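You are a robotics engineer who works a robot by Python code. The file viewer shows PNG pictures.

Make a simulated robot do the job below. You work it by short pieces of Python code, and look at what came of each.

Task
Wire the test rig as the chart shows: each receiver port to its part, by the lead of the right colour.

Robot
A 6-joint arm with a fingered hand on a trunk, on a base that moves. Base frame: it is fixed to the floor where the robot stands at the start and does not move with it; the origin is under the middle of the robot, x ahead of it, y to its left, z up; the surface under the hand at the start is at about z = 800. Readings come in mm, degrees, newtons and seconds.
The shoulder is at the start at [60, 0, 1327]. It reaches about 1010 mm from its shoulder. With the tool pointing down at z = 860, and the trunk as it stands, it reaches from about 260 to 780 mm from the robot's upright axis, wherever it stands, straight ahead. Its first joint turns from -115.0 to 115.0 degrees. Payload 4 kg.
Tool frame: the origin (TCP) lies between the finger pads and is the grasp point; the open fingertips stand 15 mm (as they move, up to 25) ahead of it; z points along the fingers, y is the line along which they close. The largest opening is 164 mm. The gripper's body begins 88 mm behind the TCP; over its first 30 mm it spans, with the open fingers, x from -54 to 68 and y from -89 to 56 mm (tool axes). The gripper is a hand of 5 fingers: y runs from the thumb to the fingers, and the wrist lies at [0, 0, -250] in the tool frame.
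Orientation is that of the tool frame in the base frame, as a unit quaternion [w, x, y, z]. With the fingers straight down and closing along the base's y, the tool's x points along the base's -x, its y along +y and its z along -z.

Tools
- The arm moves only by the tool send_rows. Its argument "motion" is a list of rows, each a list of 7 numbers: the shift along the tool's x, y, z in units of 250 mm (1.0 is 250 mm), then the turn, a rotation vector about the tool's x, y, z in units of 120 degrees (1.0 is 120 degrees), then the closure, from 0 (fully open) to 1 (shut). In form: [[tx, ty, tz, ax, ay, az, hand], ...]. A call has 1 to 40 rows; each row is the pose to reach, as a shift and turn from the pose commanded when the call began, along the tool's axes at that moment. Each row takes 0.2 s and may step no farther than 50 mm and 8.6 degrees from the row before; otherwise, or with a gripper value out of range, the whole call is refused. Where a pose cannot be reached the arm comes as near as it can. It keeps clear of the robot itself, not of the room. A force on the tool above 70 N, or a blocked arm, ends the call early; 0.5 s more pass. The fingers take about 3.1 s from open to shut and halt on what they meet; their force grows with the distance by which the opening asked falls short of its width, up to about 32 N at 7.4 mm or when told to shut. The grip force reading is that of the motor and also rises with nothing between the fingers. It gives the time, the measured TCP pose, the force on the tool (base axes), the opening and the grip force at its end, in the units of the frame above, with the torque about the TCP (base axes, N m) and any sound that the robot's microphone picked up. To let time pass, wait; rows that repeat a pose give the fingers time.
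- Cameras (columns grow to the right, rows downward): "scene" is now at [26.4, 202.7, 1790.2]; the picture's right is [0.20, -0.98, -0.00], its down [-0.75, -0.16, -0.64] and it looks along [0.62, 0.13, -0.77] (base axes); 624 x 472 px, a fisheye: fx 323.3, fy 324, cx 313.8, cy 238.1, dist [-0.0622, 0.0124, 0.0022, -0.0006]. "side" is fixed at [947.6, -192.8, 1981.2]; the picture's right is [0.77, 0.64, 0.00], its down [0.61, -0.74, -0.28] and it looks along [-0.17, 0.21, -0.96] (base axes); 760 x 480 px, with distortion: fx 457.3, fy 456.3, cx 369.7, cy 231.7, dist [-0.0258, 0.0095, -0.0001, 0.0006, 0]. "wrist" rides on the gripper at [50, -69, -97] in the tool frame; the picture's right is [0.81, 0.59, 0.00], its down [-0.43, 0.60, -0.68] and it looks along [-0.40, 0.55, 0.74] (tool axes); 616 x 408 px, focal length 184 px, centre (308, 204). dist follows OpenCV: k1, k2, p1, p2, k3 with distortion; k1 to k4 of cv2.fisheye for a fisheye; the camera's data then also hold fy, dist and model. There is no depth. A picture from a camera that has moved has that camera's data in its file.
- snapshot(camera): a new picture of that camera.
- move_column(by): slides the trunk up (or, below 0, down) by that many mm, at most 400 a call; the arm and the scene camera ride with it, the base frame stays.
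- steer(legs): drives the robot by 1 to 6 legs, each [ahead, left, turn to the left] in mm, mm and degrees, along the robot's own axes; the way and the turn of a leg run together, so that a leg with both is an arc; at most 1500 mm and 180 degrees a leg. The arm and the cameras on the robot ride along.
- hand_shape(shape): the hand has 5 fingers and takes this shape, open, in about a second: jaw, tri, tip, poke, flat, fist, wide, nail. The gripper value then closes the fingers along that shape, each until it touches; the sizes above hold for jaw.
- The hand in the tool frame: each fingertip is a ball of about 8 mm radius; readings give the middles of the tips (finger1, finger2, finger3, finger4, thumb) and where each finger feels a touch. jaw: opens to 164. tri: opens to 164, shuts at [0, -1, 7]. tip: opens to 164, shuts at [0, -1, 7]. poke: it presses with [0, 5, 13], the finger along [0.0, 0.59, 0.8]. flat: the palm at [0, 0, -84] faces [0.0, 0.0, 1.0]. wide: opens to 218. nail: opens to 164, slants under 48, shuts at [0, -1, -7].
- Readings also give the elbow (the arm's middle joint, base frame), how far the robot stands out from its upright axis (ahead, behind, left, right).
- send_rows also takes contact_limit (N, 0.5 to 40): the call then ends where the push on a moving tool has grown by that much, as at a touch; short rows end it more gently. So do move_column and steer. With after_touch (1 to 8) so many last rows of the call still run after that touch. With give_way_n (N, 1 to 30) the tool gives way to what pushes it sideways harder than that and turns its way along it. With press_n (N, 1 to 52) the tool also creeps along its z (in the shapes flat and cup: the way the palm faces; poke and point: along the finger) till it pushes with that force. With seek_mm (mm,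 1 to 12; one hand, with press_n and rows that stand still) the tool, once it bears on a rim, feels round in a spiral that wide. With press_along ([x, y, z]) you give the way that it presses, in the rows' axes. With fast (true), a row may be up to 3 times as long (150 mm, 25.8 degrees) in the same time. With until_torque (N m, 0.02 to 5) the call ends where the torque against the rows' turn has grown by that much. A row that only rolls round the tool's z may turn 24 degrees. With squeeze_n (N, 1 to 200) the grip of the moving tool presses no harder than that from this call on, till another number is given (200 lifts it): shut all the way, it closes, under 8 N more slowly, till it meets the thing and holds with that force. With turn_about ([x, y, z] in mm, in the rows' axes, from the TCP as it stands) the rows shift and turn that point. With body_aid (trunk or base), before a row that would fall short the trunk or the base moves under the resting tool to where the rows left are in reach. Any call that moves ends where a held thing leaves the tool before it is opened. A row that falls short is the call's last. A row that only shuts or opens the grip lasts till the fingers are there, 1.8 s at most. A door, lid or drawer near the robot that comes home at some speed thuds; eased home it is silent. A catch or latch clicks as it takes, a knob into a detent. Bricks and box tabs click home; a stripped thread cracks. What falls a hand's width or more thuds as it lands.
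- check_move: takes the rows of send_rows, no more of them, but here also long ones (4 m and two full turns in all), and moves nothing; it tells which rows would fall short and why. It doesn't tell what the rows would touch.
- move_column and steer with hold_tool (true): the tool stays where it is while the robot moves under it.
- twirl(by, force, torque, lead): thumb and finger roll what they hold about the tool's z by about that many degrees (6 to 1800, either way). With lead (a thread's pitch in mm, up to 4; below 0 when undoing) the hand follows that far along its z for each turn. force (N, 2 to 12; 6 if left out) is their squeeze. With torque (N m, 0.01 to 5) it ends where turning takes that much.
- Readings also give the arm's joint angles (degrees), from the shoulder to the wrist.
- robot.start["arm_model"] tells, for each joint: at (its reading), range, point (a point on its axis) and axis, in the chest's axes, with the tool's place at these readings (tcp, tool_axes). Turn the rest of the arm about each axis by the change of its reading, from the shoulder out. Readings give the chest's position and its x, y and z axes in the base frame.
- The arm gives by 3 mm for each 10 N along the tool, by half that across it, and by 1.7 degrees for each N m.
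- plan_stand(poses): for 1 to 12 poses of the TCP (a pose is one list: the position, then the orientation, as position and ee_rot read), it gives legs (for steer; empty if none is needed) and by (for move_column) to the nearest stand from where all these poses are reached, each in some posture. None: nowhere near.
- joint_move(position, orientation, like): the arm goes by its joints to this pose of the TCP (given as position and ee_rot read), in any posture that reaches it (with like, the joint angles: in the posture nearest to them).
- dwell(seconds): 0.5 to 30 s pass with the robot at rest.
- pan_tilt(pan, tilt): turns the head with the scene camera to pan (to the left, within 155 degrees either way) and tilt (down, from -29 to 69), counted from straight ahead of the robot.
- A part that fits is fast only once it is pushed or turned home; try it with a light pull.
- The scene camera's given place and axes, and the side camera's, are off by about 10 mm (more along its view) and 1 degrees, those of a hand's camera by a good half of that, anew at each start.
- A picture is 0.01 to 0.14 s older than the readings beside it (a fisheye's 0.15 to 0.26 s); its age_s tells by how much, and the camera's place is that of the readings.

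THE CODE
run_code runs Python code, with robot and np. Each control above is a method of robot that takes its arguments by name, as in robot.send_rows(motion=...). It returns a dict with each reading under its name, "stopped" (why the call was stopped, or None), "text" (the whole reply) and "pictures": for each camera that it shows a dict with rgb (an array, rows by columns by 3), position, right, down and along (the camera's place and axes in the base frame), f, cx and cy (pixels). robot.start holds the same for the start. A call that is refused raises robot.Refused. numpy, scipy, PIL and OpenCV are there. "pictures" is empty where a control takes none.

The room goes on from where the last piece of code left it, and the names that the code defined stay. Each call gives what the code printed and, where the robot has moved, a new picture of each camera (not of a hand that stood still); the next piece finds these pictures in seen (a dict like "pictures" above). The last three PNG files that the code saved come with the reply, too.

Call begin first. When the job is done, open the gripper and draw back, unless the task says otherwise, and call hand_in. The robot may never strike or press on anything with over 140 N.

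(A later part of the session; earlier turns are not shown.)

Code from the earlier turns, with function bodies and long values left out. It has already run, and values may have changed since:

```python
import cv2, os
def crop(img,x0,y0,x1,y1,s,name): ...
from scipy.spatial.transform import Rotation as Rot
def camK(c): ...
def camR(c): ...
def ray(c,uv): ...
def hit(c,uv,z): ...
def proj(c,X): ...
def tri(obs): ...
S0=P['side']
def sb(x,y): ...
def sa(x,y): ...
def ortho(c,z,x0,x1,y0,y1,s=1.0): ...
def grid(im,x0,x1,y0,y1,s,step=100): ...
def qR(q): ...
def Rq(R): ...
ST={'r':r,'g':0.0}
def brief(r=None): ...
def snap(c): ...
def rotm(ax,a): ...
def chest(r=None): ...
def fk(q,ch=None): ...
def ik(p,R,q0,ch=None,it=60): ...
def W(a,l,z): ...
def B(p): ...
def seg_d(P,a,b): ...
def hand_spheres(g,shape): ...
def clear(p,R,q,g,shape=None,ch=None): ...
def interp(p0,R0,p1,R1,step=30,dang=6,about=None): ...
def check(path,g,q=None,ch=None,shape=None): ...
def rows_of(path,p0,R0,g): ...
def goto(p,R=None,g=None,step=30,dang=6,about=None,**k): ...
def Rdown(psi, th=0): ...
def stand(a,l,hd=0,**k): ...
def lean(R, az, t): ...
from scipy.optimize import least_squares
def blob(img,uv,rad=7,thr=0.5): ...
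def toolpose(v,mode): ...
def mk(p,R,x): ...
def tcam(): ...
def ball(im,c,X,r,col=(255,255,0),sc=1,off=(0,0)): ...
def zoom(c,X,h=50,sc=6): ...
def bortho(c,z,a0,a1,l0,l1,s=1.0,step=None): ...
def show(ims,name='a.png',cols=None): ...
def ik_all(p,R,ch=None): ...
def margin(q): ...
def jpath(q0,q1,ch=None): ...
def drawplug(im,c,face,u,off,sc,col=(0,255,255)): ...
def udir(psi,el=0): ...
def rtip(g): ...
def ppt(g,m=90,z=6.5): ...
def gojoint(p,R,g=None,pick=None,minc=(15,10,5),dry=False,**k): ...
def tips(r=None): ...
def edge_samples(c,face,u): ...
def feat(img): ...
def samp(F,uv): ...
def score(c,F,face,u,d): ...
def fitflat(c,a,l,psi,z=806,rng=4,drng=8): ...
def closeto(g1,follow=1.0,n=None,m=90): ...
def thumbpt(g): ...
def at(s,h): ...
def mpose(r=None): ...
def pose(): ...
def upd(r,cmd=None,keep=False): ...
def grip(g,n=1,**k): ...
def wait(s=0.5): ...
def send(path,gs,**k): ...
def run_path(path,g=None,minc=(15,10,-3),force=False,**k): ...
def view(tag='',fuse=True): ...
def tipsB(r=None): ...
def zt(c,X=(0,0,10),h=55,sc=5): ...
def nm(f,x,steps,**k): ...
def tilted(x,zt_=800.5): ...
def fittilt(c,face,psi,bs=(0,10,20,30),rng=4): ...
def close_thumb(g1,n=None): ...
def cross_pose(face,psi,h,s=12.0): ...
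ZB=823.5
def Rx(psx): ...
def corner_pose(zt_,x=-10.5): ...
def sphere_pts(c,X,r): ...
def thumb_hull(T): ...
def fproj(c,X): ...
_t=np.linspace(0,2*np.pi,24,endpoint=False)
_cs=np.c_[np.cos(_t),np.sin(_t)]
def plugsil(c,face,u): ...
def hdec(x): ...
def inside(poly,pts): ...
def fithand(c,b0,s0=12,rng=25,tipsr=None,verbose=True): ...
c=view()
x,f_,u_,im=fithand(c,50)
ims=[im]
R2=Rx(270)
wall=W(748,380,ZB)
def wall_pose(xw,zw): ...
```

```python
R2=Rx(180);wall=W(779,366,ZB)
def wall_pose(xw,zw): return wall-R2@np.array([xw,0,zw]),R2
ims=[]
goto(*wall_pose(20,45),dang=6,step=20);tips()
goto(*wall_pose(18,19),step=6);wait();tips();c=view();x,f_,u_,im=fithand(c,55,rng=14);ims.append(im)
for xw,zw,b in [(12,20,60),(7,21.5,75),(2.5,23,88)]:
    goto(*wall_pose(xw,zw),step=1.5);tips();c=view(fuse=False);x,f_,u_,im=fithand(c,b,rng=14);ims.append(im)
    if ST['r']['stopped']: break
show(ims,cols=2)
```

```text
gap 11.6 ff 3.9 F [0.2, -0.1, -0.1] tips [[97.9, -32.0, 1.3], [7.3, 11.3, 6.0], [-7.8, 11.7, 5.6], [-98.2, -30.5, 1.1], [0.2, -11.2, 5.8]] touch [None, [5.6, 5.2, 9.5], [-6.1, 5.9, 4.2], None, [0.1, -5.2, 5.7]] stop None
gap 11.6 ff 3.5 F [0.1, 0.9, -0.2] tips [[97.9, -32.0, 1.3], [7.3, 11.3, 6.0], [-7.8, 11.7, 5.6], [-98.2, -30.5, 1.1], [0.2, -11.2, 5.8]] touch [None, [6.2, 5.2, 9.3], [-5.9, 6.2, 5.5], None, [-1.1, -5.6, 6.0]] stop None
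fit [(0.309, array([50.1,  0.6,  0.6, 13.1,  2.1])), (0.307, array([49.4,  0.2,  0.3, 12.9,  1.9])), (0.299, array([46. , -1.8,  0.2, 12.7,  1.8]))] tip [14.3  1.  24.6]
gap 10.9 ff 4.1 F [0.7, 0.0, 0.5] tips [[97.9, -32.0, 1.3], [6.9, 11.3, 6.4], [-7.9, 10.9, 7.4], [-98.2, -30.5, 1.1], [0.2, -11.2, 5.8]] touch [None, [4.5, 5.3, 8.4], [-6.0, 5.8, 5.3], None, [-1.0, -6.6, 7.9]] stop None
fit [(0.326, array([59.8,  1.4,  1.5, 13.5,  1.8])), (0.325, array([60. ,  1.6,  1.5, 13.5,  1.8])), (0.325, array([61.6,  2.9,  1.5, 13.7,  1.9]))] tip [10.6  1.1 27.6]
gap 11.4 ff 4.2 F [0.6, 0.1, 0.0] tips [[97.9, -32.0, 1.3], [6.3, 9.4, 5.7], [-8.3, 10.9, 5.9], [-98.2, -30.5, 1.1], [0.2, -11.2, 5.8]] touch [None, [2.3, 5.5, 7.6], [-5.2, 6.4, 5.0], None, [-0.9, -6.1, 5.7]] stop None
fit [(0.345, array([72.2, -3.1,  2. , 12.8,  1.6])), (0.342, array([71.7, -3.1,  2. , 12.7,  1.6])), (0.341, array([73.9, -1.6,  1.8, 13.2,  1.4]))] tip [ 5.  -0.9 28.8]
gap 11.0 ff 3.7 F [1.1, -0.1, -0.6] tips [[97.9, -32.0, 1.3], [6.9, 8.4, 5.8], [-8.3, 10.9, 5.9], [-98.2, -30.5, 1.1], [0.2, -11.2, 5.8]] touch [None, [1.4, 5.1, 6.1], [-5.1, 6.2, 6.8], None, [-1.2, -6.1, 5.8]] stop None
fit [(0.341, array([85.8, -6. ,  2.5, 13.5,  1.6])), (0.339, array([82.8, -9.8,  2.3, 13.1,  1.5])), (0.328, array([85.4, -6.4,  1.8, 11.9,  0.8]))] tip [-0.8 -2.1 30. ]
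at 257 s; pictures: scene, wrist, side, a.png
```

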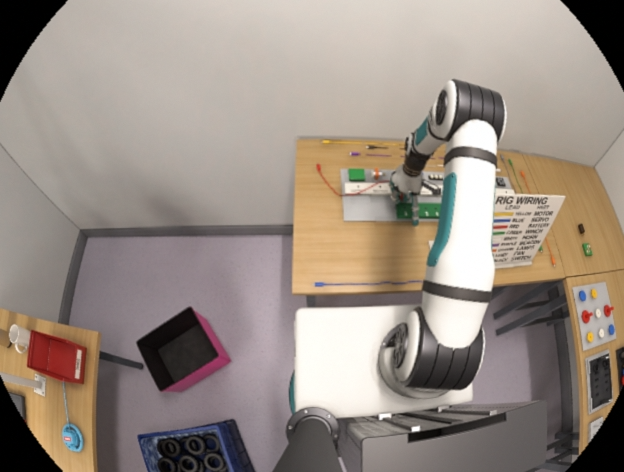

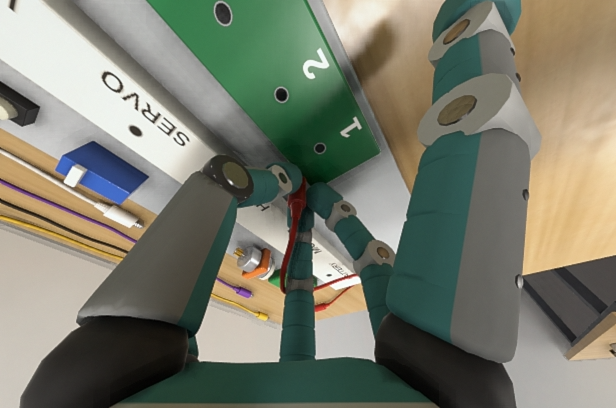

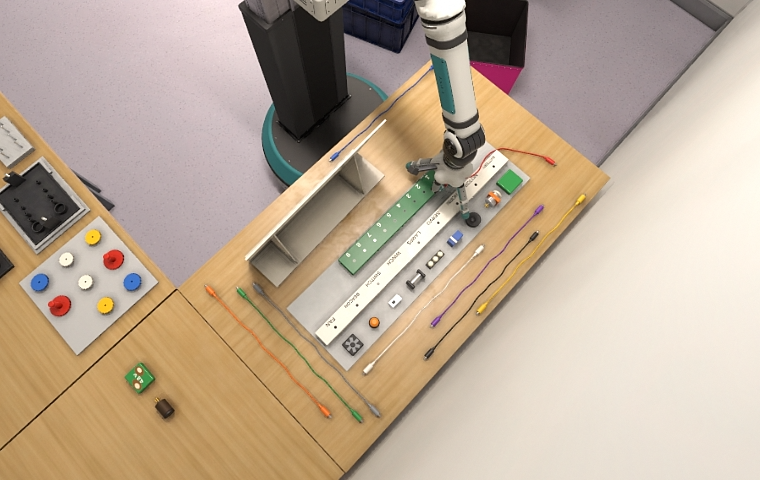

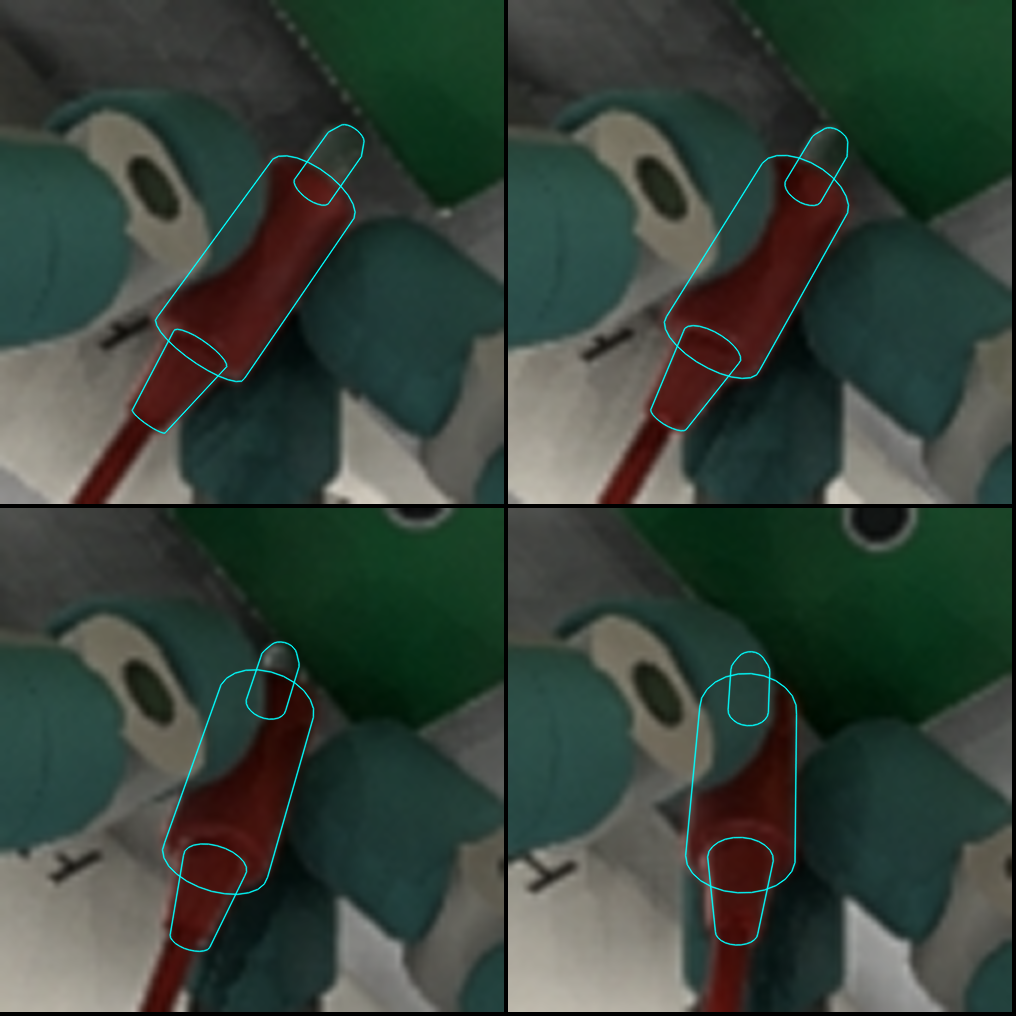

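```python
PORT={n:W(755.5,352.2-38.0*(n-1),ZB) for n in range(1,10)}
PARTS=['BATTERY','MOTOR','HORN','SERVO','LAMPS','WINCH','SWITCH','BEACON','FAN']
SOCK={n:W(841.6,504.7-76.0*i,ZB) for i,n in enumerate(PARTS)}
goto(*wall_pose(5,24),step=2);goto(*wall_pose(5,55),step=8);tips()
c=view();x,f_,u_,im=fithand(c,85,rng=14);ims=[im]
R3=Rx(90);H=PORT[3]
goto(H+[0,0,55],R3,dang=6,step=20)
goto(H+W(0,-22,42),R3,step=8);wait();tips();c=view();x,f_,u_,im=fithand(c,85,rng=14);ims.append(im)
def holes(c,D,draw=None):
    out={}
    for n,X in D.items():
        uv=proj(c,X)
        if not(12<uv[0]<604 and 12<uv[1]<396) or (X-c['position'])@c['along']<10: continue
        rpx=np.linalg.norm(proj(c,X+[4.2,0,0])-uv),np.linalg.norm(proj(c,X+[0,4.2,0])-uv)
        if max(rpx)<2.2: continue
        t=np.linspace(0,2*np.pi,16,endpoint=False);C=np.c_[np.cos(t),np.sin(t),0*t];G=c['rgb'].astype(np.float32)
        def f(d):
            Y=X+[d[0],d[1],0];i=samp(G,fproj(c,np.vstack([Y+1.2*C,Y+2.3*C]))).mean(1);o=samp(G,fproj(c,Y+3.8*C)).mean(1)
            return -(np.mean(np.log(o+8))-np.mean(np.log(i+8))-0.7*np.std(np.log(o+8))-0.5*np.std(np.log(i+8)))
        g=min([(i,j) for i in np.arange(-4,4.1,1) for j in np.arange(-4,4.1,1)],key=f);d,fv=nm(f,np.array(g),[.5,.5])
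        if -fv>0.35: out[n]=(X+[d[0],d[1],0],-fv)
    return out
hs=holes(c,PORT|SOCK)
for n,(X,s_) in hs.items(): print(n,B(X),B(X-(PORT|SOCK)[n])[:2],round(s_,2))
show(ims)
```

```text
gap 11.0 ff 4.4 F [0.0, -0.3, -0.2] tips [[97.9, -32.0, 1.3], [6.9, 8.4, 5.8], [-7.6, 12.2, 7.5], [-98.2, -30.5, 1.1], [0.2, -11.2, 5.8]] touch [None, [1.6, 4.7, 6.8], [-4.8, 6.4, 5.8], None, [-0.5, -6.2, 5.4]] stop None
fit [(0.331, array([80.9, -2.9,  2.1, 13.5,  1.6])), (0.328, array([79.9, -3.4,  2.3, 13.1,  1.8])), (0.319, array([85.2,  1. ,  3.2, 12.9,  2.5]))] tip [ 1.6 -0.9 30. ]
gap 11.0 ff 4.3 F [0.4, -0.2, -0.1] tips [[97.9, -32.0, 1.3], [6.9, 8.4, 5.8], [-7.6, 12.2, 7.5], [-98.2, -30.5, 1.1], [0.2, -11.2, 5.8]] touch [None, [1.8, 5.0, 6.9], [-5.0, 5.9, 4.7], None, [-1.0, -6.3, 6.0]] stop None
fit [(0.339, array([78.4, -2.9,  2.7, 14.4,  2.2])), (0.336, array([77.7, -3.8,  2.1, 13.3,  1.7])), (0.332, array([77.1, -4.6,  1.9, 12.7,  1.4]))] tip [ 2.3 -0.3 30.9]
2 [756.1 314.8 823.5] [0.6 0.6] 0.46
3 [756.2 276.9 823.5] [0.7 0.7] 1.06
4 [754.1 233.2 823.5] [-1.4 -5. ] 0.38
MOTOR [841.  428.7 823.5] [-0.6  0. ] 1.06
SERVO [841.7 277.3 823.5] [0.1 0.6] 0.95
WINCH [842.3 125.9 823.5] [0.7 1.2] 0.54
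SWITCH [842.6  50.1 823.5] [1.  1.4] 0.39
at 264 s; pictures: scene, wrist, side, a.png
```

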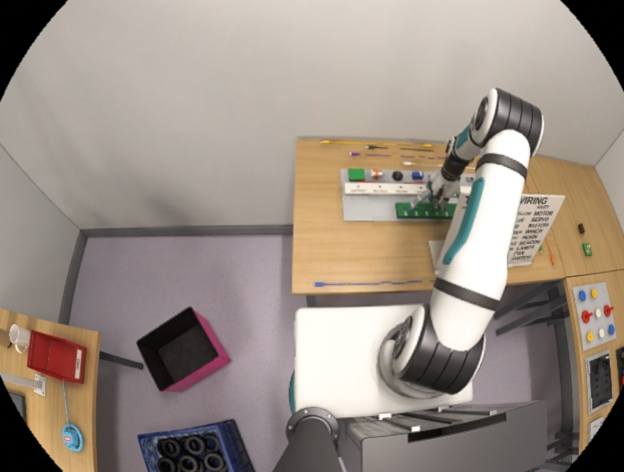

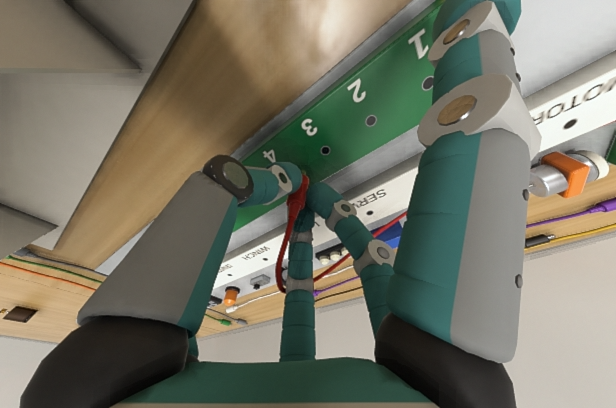

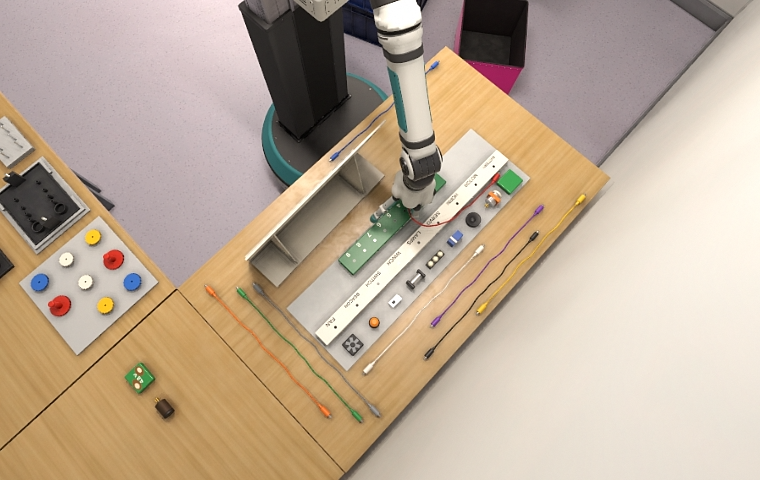

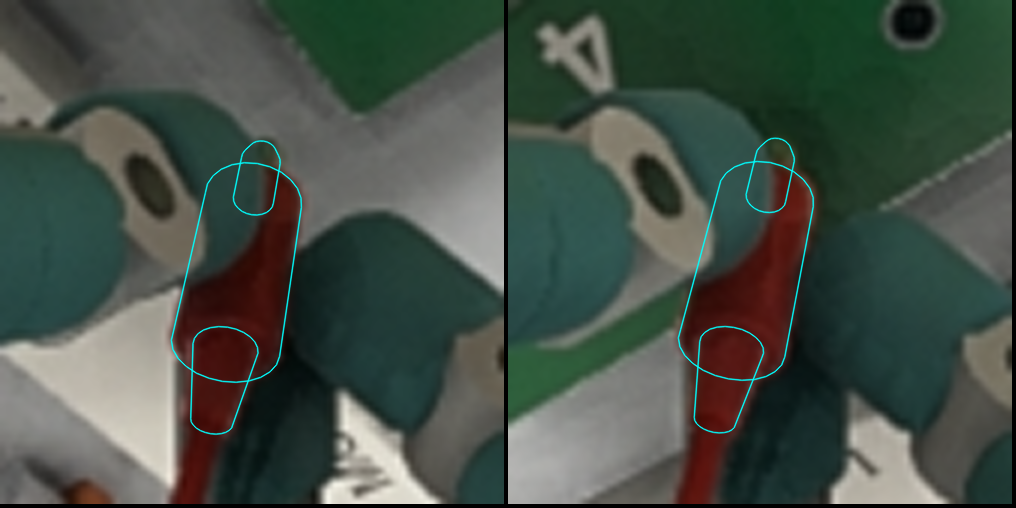

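```python
def sidecam(): 
    c=snap('side');return c
# calibrate the side camera on the mapped holes
obs={'BATTERY':(911,409),'MOTOR':(857,464),'HORN':(801,520),'SERVO':(745,578),'LAMPS':(686,637),'SWITCH':(565,761),'BEACON':(501,825),'FAN':(436,891),1:(730,457),2:(702,486),3:(673,513),4:(644,542),5:(615,572),6:(585,601),7:(555,631),8:(524,661),9:(493,692)}
Xs=np.array([(PORT|SOCK)[k] for k in obs]+[W(549.5,656.5,806)+W(-1,0,0)*14+W(12,0,0),W(500,643,806),W(967,628,806)]);Us=np.array([sb(*v) for v in obs.values()]+[sb(777,126),sb(735,105),sb(1092,416)])
def adj(c,x):
    d=dict(c);R=camR(c)@Rot.from_rotvec(np.radians(x[3:6])).as_matrix();d.update(position=np.array(c['position'])+x[:3],right=R[:,0],down=R[:,1],along=R[:,2]);return d
s_=least_squares(lambda x:np.r_[(proj(adj(S0,x),Xs)-Us).ravel()/0.3,x[:3]/12,x[3:]/1],np.zeros(6));XS=s_.x;print(XS,np.abs(s_.fun[:-6]*0.3).max())
def side(): return adj(snap('side'),XS)
def top(a0=460,a1=1120,l0=-420,l1=740,s=1.3,z=810,step=50): return bortho(side(),z,a0,a1,l0,l1,s,step)
show([top(680,1000,150,650,3,818)])
```

```text
[-4.4 -1.6 -3.3  0.1  0.4 -0. ] 0.6382350459650752
at 264 s; pictures: a.png
```

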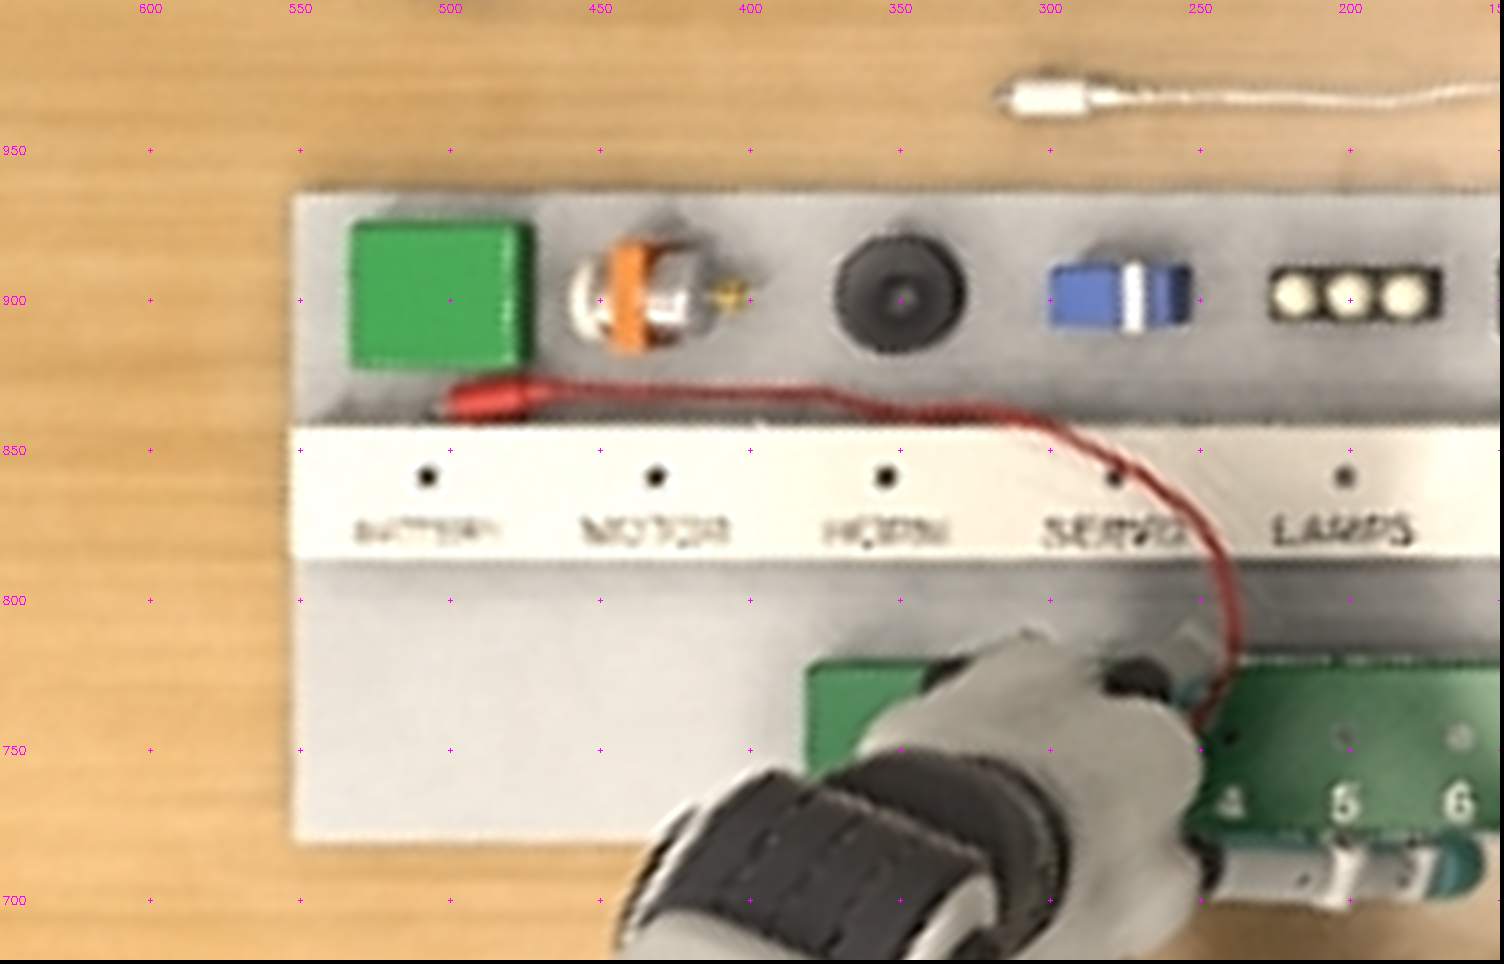

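```python
goto(W(760,270,900),R3,step=12)
goto(W(800,420,980),Rx(110),step=20,dang=4)
goto(W(830,470,1050),Rx(110),step=20);tips()
upd(robot.move_column(by=180));tips();wait(1.5)
c=view();x,f_,u_,im=fithand(c,78,rng=21)
sd=side();sc_=snap('scene')
crop(sd['rgb'],380,40,620,260,4,'b.png');show([im])
```

```text
gap 11.0 ff 4.0 F [-0.3, 0.4, -0.7] tips [[97.9, -32.0, 1.3], [6.9, 8.4, 5.8], [-7.6, 12.2, 7.5], [-98.2, -30.5, 1.1], [0.2, -11.2, 5.8]] touch [None, [1.1, 5.4, 7.1], [-4.8, 5.5, 6.9], None, [-1.4, -6.5, 5.5]] stop None
gap 11.0 ff 3.6 F [0.8, -0.3, -0.4] tips [[97.9, -32.0, 1.3], [6.9, 8.4, 5.8], [-7.6, 12.2, 7.5], [-98.2, -30.5, 1.1], [0.2, -11.2, 5.8]] touch [None, [2.5, 5.1, 6.4], [-5.3, 5.5, 5.3], None, [-1.0, -5.8, 5.5]] stop None
fit [(0.34, array([82.2, -2.9,  3.4, 14.9,  2.2])), (0.335, array([79.6, -3.7,  2.5, 14.2,  1.7])), (0.321, array([76.2, -7. ,  2.6, 13.2,  1.7]))] tip [-0.1 -0.3 31.6]
at 275 s; pictures: scene, wrist, side, b.png, a.png
```

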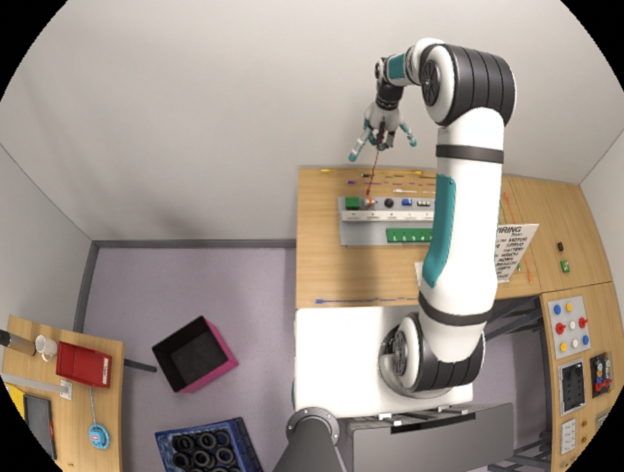

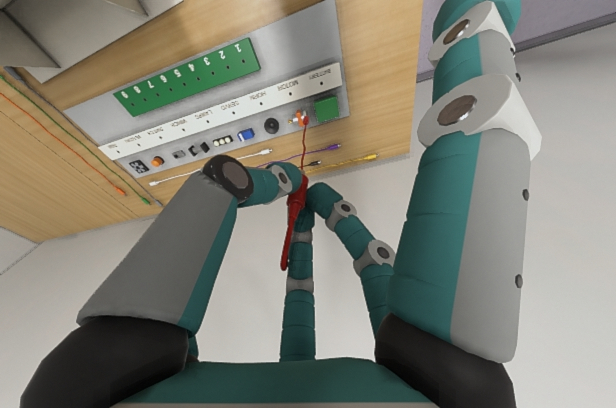

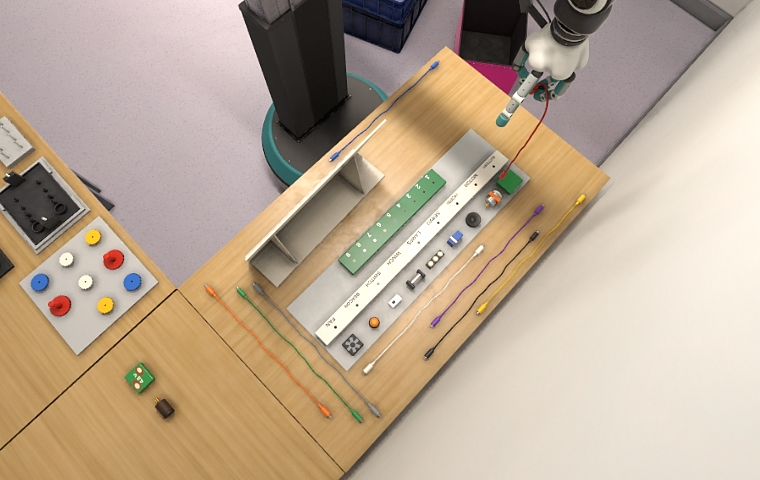

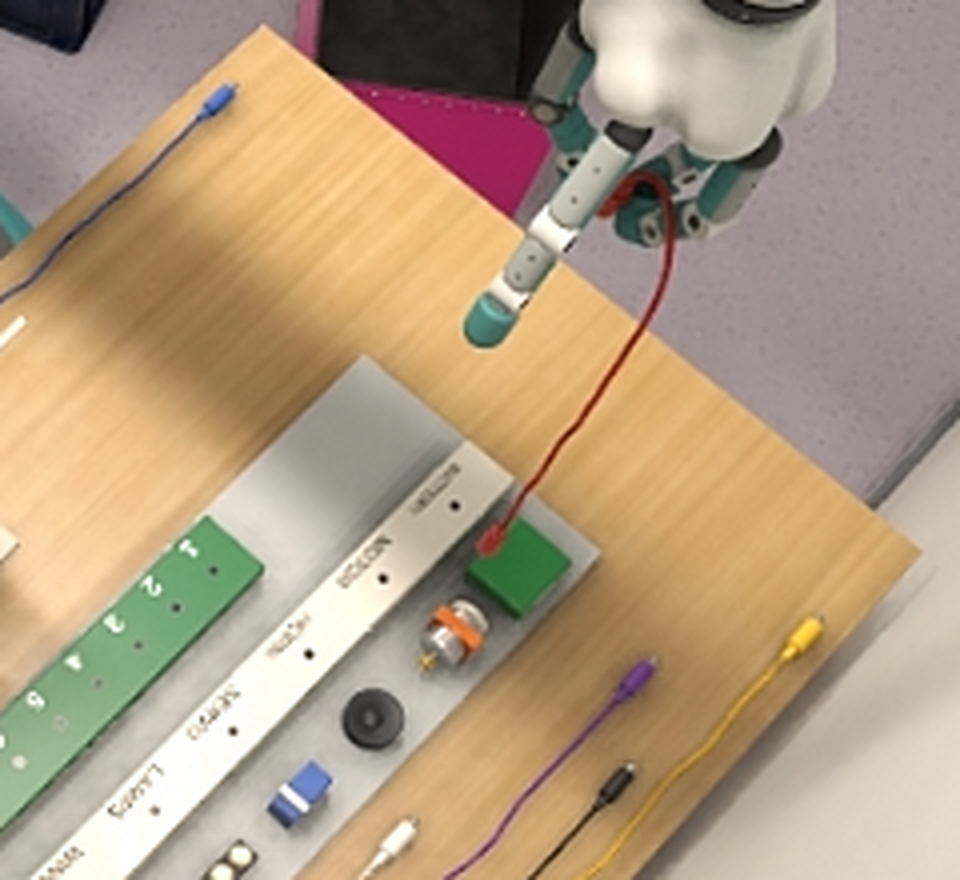

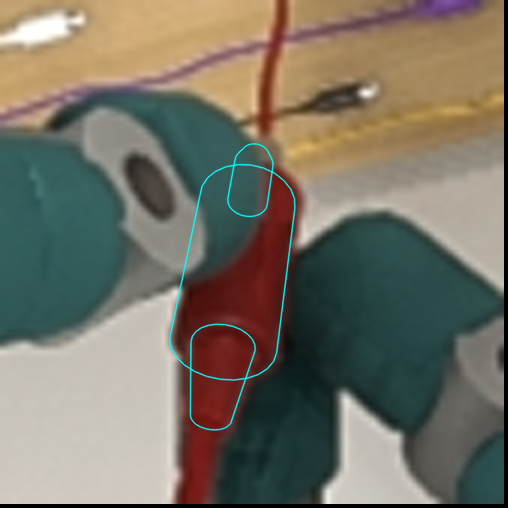

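```python
Xb,e=tri([(sd,(502.3,175.5)),(c,(305,119))]);p,R=pose();print(B(Xb),e,'rel',B(Xb-p),R.T@(Xb-p))
rel=Xb-p
tgt=W(640,520,801+22)
goto(np.r_[(tgt-rel)[:2],p[2]],step=15);wait(1.0)
dz=(tgt-rel)[2]-p[2];print(dz)
upd(robot.move_column(by=float(dz+5)));p,R=pose();print(B(p))
goto(p+W(15,-25,-30),step=8)
p,R=pose();goto(p+W(35,-55,-70),step=12);tips()
show([top(460,950,200,740,1.8,806)])
```

```text
[882.2 456.2 905.6] [0.4186242252314348, 0.5027156909012352] rel [  51.   -13.7 -323.9] [-30.4  42.9 323.9]
-82.57409505141777
[ 588.3  533.7 1154.8]
gap 11.0 ff 4.3 F [0.7, 0.3, 0.5] tips [[97.9, -32.0, 1.3], [6.9, 8.4, 5.8], [-7.6, 12.2, 7.5], [-98.2, -30.5, 1.1], [0.2, -11.2, 5.8]] touch [None, [2.0, 4.9, 6.4], [-5.0, 5.3, 5.2], None, [-1.4, -6.0, 5.9]] stop None
at 285 s; pictures: scene, wrist, side, a.png
```

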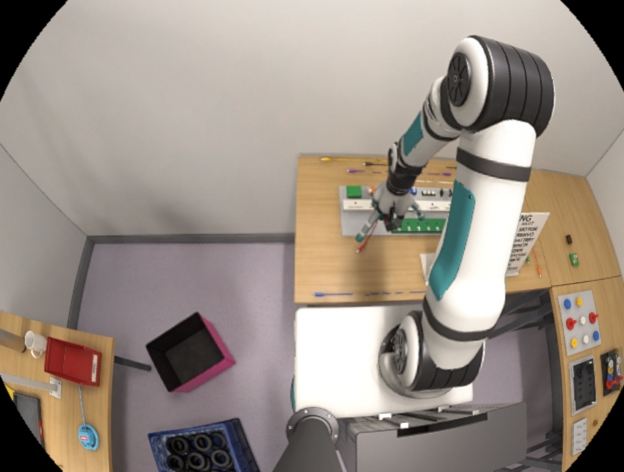

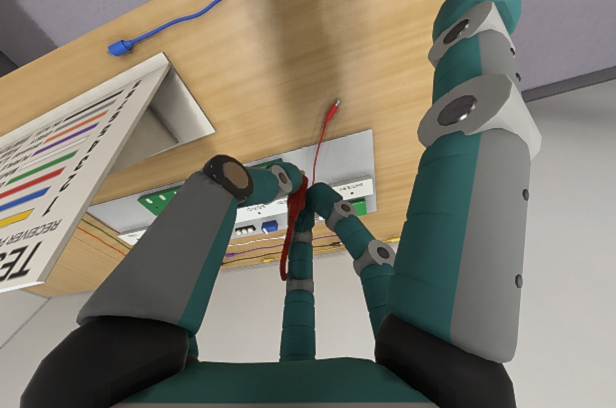

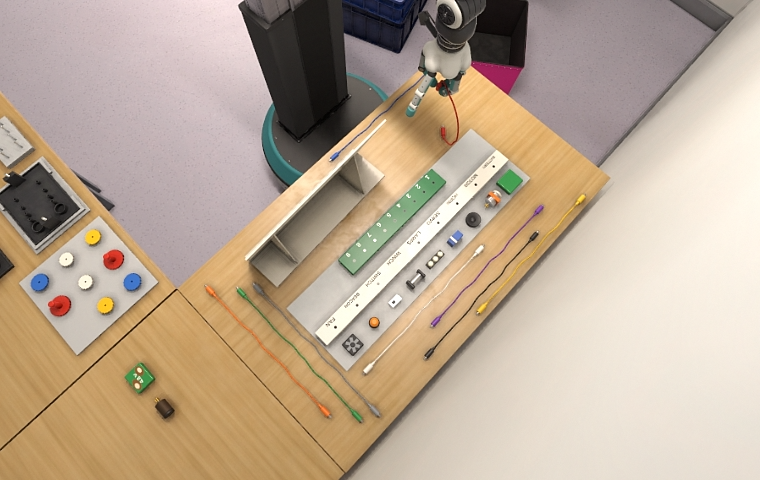

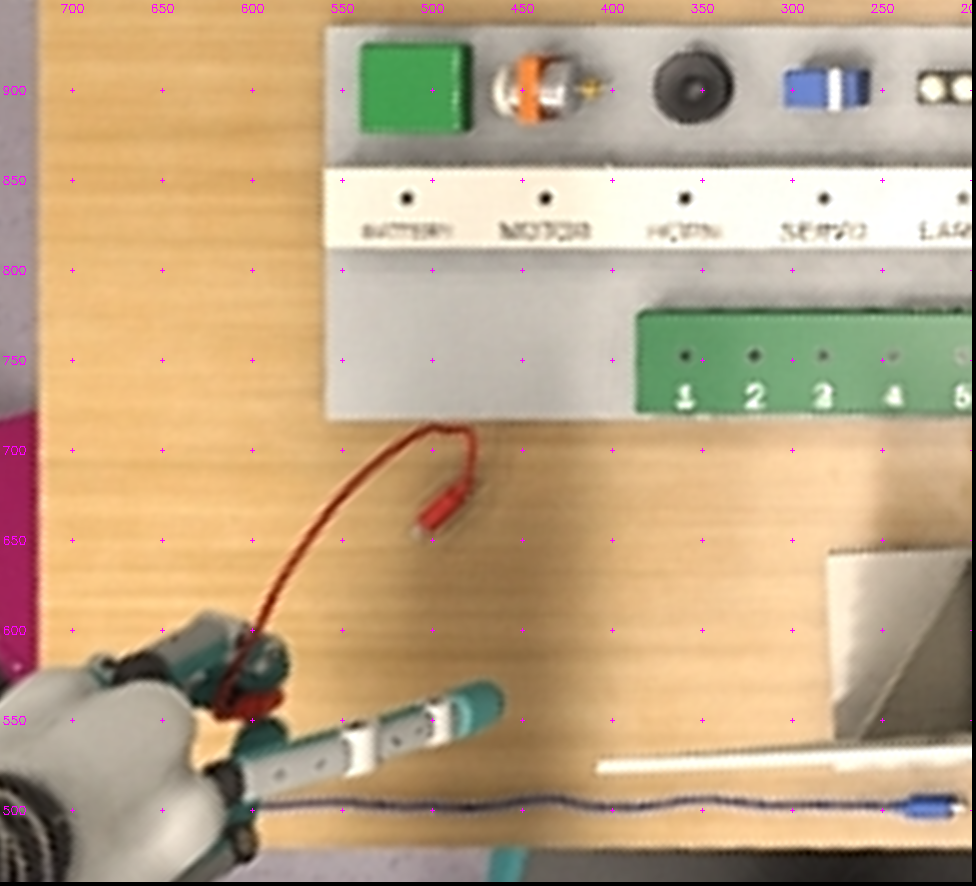

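```python
goto(W(725,410,970),Rx(100),step=15)
goto(H+W(0,10,70),R3,step=15)
goto(H+W(0,-22,42),R3,step=8);wait();tips();c=view();x,f_,u_,im=fithand(c,80,rng=14)
hs=holes(c,PORT|SOCK)
for n,(X,s_) in hs.items(): print(n,B(X),B(X-(PORT|SOCK)[n])[:2],round(s_,2))
show([im,top(560,950,150,600,1.6,806)]);brief()
```

```text
gap 11.0 ff 4.3 F [-1.0, 0.2, 0.3] tips [[97.9, -32.0, 1.3], [6.9, 8.4, 5.8], [-7.6, 12.2, 7.5], [-98.2, -30.5, 1.1], [0.2, -11.2, 5.8]] touch [None, [2.7, 6.0, 6.8], [-5.0, 6.0, 6.5], None, [-0.2, -6.1, 5.9]] stop None
fit [(0.357, array([80.6,  2.3,  2.6, 14.7,  2.2])), (0.356, array([80.2,  1.5,  2.4, 14.4,  2.2])), (0.356, array([80.2,  1.6,  2.3, 14.3,  2.1]))] tip [ 1.5  1.9 31.2]
2 [756.8 315.5 823.5] [1.3 1.3] 0.53
3 [756.7 277.1 823.5] [1.2 0.9] 1.16
4 [753.6 235.2 823.5] [-1.9 -3. ] 0.38
MOTOR [843.2 430.2 823.5] [1.6 1.5] 1.03
SERVO [843.  277.  823.5] [1.4 0.3] 0.95
WINCH [842.8 123.9 823.5] [ 1.2 -0.8] 0.52
SWITCH [842.9  47.2 823.5] [ 1.3 -1.5] 0.38
t 292.4 p [775.4, 187.9, 861.9] F [-1.0, 0.2, 0.3] T [0.0, 0.01, 0.0] gap 11.0 ff 4.3 q [23.2, 68.5, 0.0, 83.8, 0.5, 27.4, -23.7] stop None
   > mean force: [-0.02, -0.2, -0.01]
   > touch: [-, [2.7, 6.0, 6.8], [-5.0, 6.0, 6.5], -, [-0.2, -6.1, 5.9]]
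at 292 s; pictures: scene, wrist, side, a.png
```

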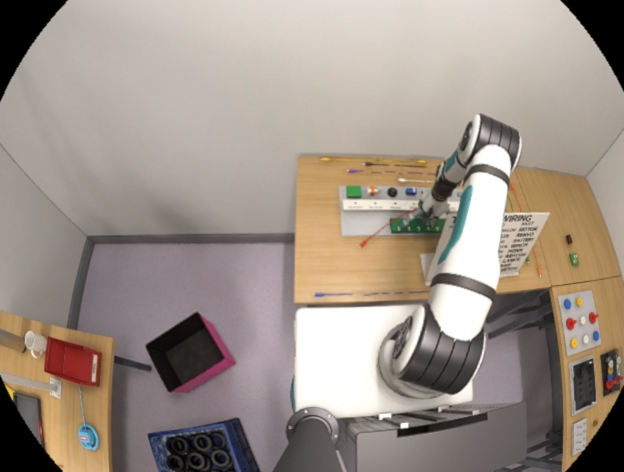

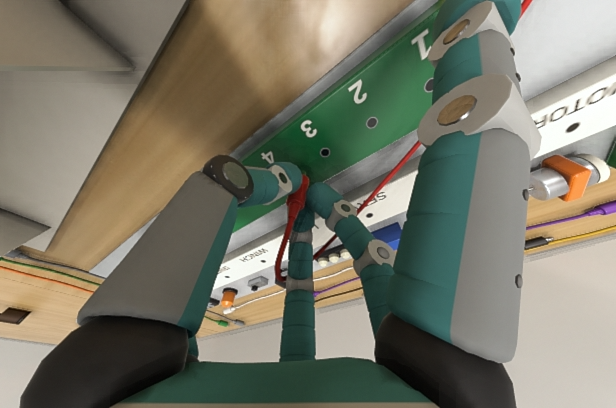

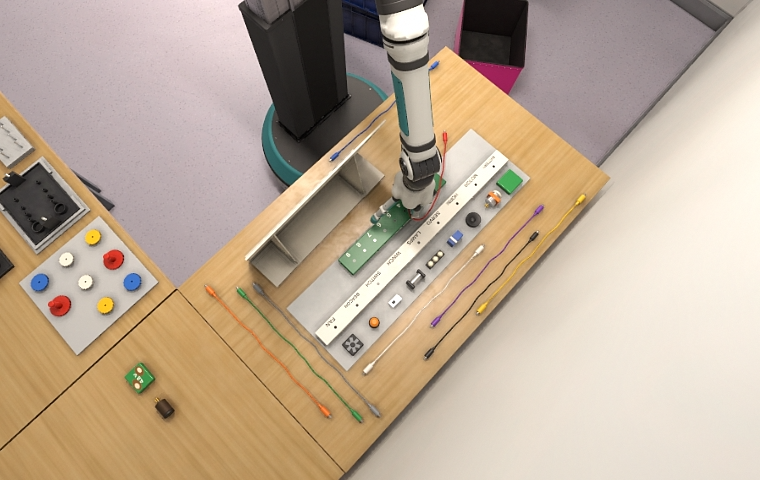

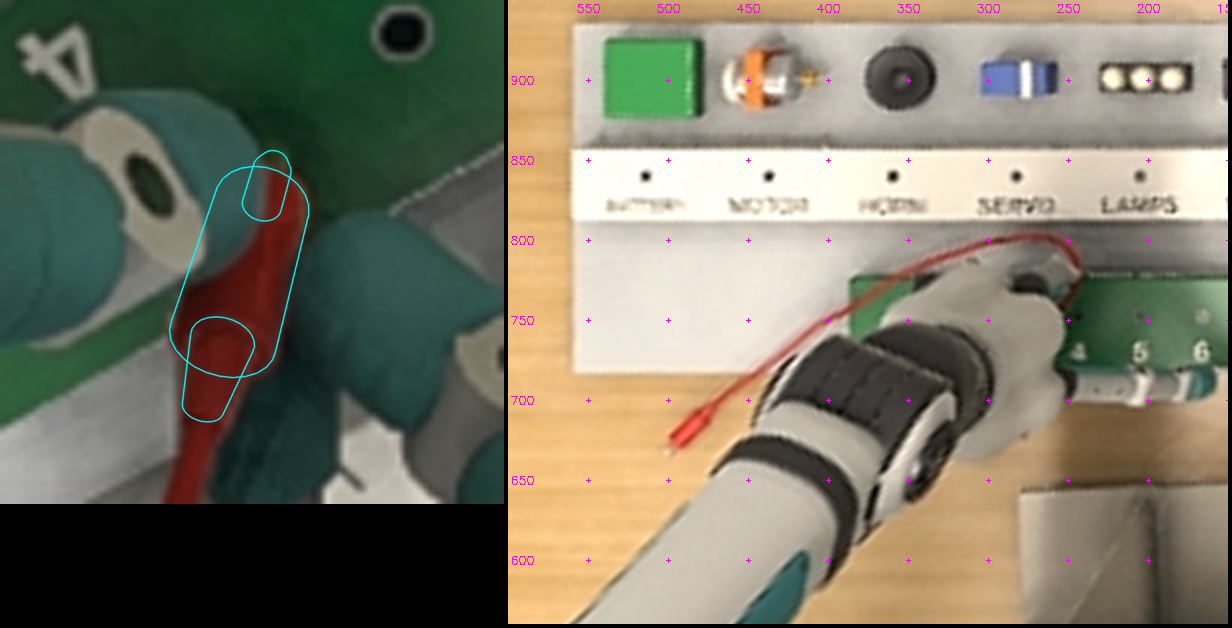

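```python
Hm=hs[3][0];tipT=np.array([1.5,1.0,31.0])
def ins_pose(d,dx=0,dy=0): return Hm-[0,0,d]-R3@(tipT-[dx,dy,0]),R3
goto(*ins_pose(-5),step=6);wait();ims=[zt(view(fuse=False),h=42,sc=5)]
for d,dx in [(1,0),(4,1),(7,3),(10,4)]:
    goto(*ins_pose(d,dx),step=1,contact_limit=2.5);wait();tips();print(ST['r']['text'].split('mean force')[1][:26]);ims.append(zt(view(fuse=False),h=42,sc=5))
    if ST.get('fresh'): break
show(ims,cols=3)
```

```text
gap 11.0 ff 4.1 F [-0.3, 0.3, -0.1] tips [[97.9, -32.0, 1.3], [6.9, 8.4, 5.8], [-7.6, 12.2, 7.5], [-98.2, -30.5, 1.1], [0.2, -11.2, 5.8]] touch [None, [3.3, 4.6, 7.2], [-5.0, 5.8, 5.1], None, [-0.7, -5.8, 5.9]] stop None
: [0.32, -0.28, -0.3]
torq
STOPPED stopped in row 4: the force on the tool changed by as much as was asked; the commanded pose now lies on the row's line, as far along as the tool got
gap 11.2 ff 4.7 F [-0.2, -1.6, -0.5] tips [[97.9, -32.0, 1.3], [6.9, 8.4, 5.8], [-7.6, 12.2, 7.5], [-98.2, -30.5, 1.1], [0.2, -11.2, 5.8]] touch [None, [2.3, 5.5, 5.4], [-5.1, 6.0, 6.0], None, [-1.5, -5.8, 6.5]] stop None
: [0.42, -0.43, 0.45]
torq
at 298 s; pictures: scene, wrist, side, a.png
```

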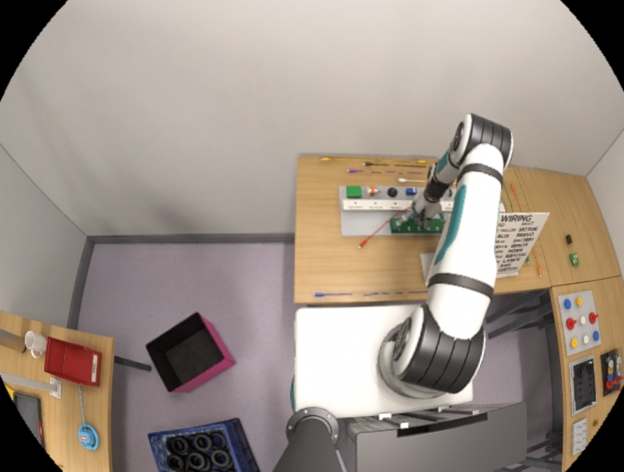

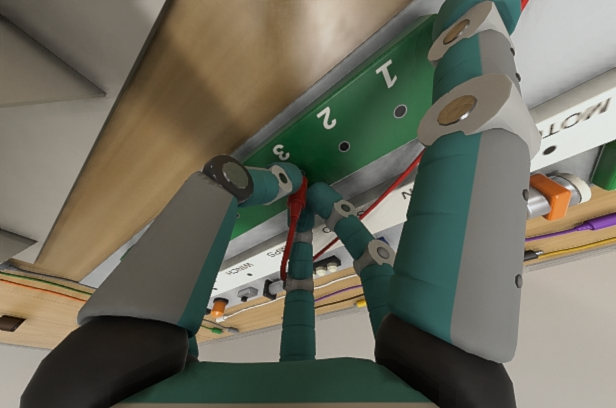

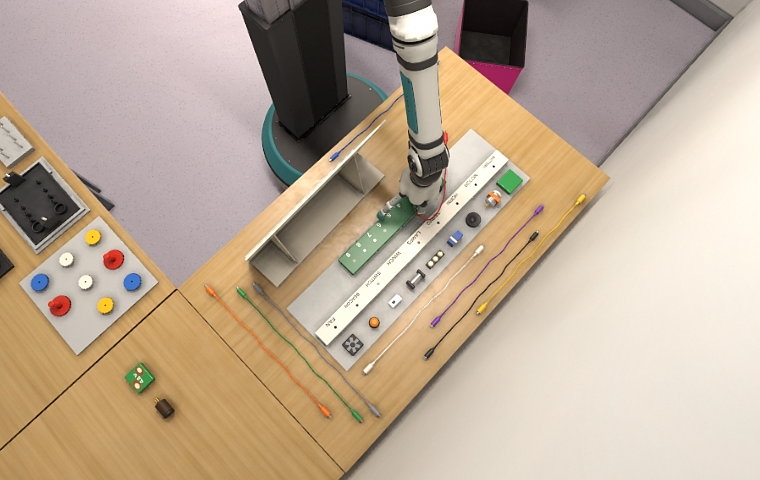

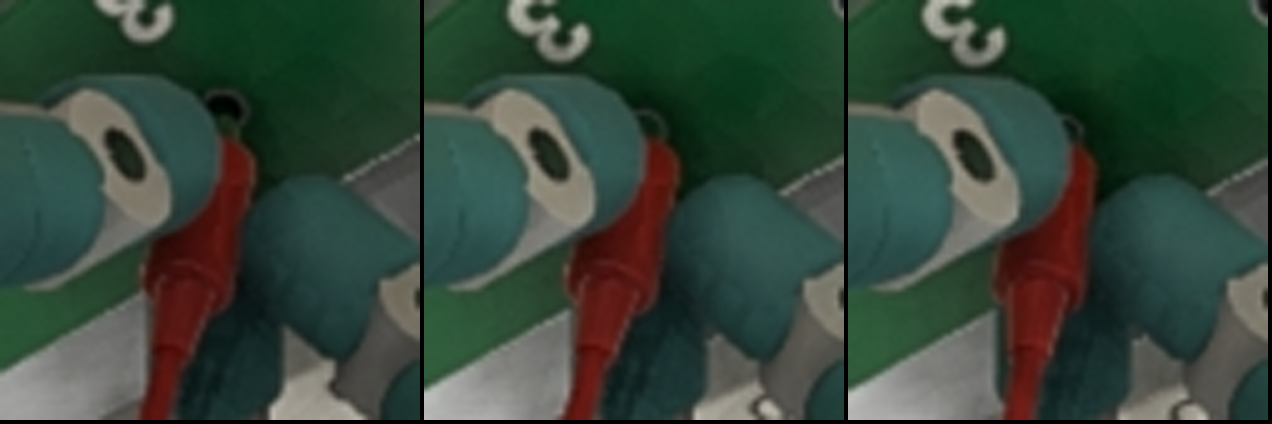

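```python
def mF(r=None):
    r=r or ST['r'];return B(r.get('mean force',r['wrist_force']))
print(ST['r'].keys())
ims=[]
print('depth now',(Hm[2]-(pose()[0]+R3@tipT)[2]))
for d,dx in [(5,2),(7,3),(9,3),(11,3)]:
    r=goto(*ins_pose(d,dx),step=1,contact_limit=8,squeeze_n=7);brief();wait();tips();print('d',d,'mean',mF());ims.append(zt(view(fuse=False),h=42,sc=5))
    if r['stopped']: break
show(ims,cols=4)
```

```text
dict_keys(['stopped', 'text', 't', 'position', 'ee_rot', 'wrist_force', 'mean force', 'torque', 'finger_gap', 'finger_force', 'shape', 'fingertips', 'touch', 'joint angles', 'elbow', 'trunk travel left (down, up)', 'robot x, y, heading', 'stands out', 'chest position', 'chest axes', 'head pan, tilt', 'pictures'])
depth now 3.7000000000000455
t 298.9 p [778.4, 210.6, 851.3] F [0.6, -0.8, -0.1] T [-0.02, 0.0, 0.04] gap 10.3 ff 6.8 q [20.9, 69.6, 0.0, 84.1, 0.0, 26.4, -20.6] stop None
   > touch: [-, [1.6, 5.3, 5.9], [-5.0, 5.8, 5.5], -, [-1.4, -5.0, 6.3]]
   > joints allow a turn about the tool's z of: [190.0, -150.0]
gap 10.3 ff 6.9 F [0.2, -1.2, 0.4] tips [[90.5, -29.1, 4.7], [6.9, 8.4, 5.8], [-7.8, 11.8, 6.2], [-89.2, -28.8, 4.8], [-0.5, -11.4, 5.7]] touch [None, [2.3, 5.1, 6.6], [-5.1, 5.9, 6.0], None, [-1.3, -5.4, 5.9]] stop None
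d 5 mean [ 0.4 -0.8  0. ]
t 300.4 p [778.2, 211.8, 849.6] F [0.3, -1.5, 4.4] T [-0.03, -0.03, -0.01] gap 10.4 ff 7.3 q [20.7, 69.7, 0.0, 84.0, -0.1, 26.3, -20.4] stop None
   > touch: [-, [2.1, 5.0, 6.1], [-5.2, 5.9, 5.9], -, [-1.6, -5.4, 6.2]]
   > joints allow a turn about the tool's z of: [190.0, -150.0]
gap 10.4 ff 7.6 F [1.2, -1.9, 2.7] tips [[90.5, -29.1, 4.7], [6.9, 8.4, 5.8], [-7.8, 11.8, 6.2], [-89.2, -28.8, 4.8], [-0.5, -11.4, 5.7]] touch [None, [1.9, 5.4, 5.7], [-4.4, 6.4, 6.1], None, [0.4, -5.1, 6.0]] stop None
d 7 mean [ 0.  -1.5  3. ]
t 301.6 p [778.0, 210.8, 848.4] F [0.4, -0.8, 4.4] T [-0.06, 0.0, 0.04] gap 10.5 ff 6.6 q [20.7, 69.9, 0.0, 83.9, -0.1, 26.2, -20.4] stop None
   > touch: [-, [2.5, 5.3, 5.9], [-4.9, 6.3, 6.4], -, [-1.1, -5.2, 6.3]]
   > joints allow a turn about the tool's z of: [190.0, -150.0]
gap 10.5 ff 6.9 F [0.7, -1.1, 4.7] tips [[90.5, -29.1, 4.7], [7.1, 9.1, 4.8], [-7.8, 11.8, 6.2], [-89.2, -28.8, 4.8], [-0.5, -11.4, 5.7]] touch [None, [1.9, 5.2, 5.5], [-5.5, 7.2, 6.1], None, [-1.3, -5.0, 6.0]] stop None
d 9 mean [ 0.2 -1.3  5.2]
t 302.7 p [777.8, 211.7, 847.9] F [-1.3, -0.2, 7.3] T [0.0, 0.04, 0.02] gap 10.5 ff 6.9 q [20.7, 70.2, 0.0, 83.5, -0.1, 26.3, -20.4] stop None
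   > touch: [-, [1.7, 5.3, 5.2], [-5.4, 5.3, 6.4], -, [-1.4, -5.4, 5.3]]
   > joints allow a turn about the tool's z of: [190.0, -150.0]
gap 10.5 ff 7.0 F [-0.6, -0.4, 7.7] tips [[90.5, -29.1, 4.7], [7.1, 9.1, 4.8], [-7.8, 11.8, 6.2], [-89.2, -28.8, 4.8], [-0.5, -11.4, 5.7]] touch [None, [2.3, 5.7, 4.6], [-5.0, 5.9, 5.8], None, [-1.4, -5.7, 6.3]] stop None
d 11 mean [-0.5 -1.4  7.4]
at 303 s; pictures: scene, wrist, side, a.png
```

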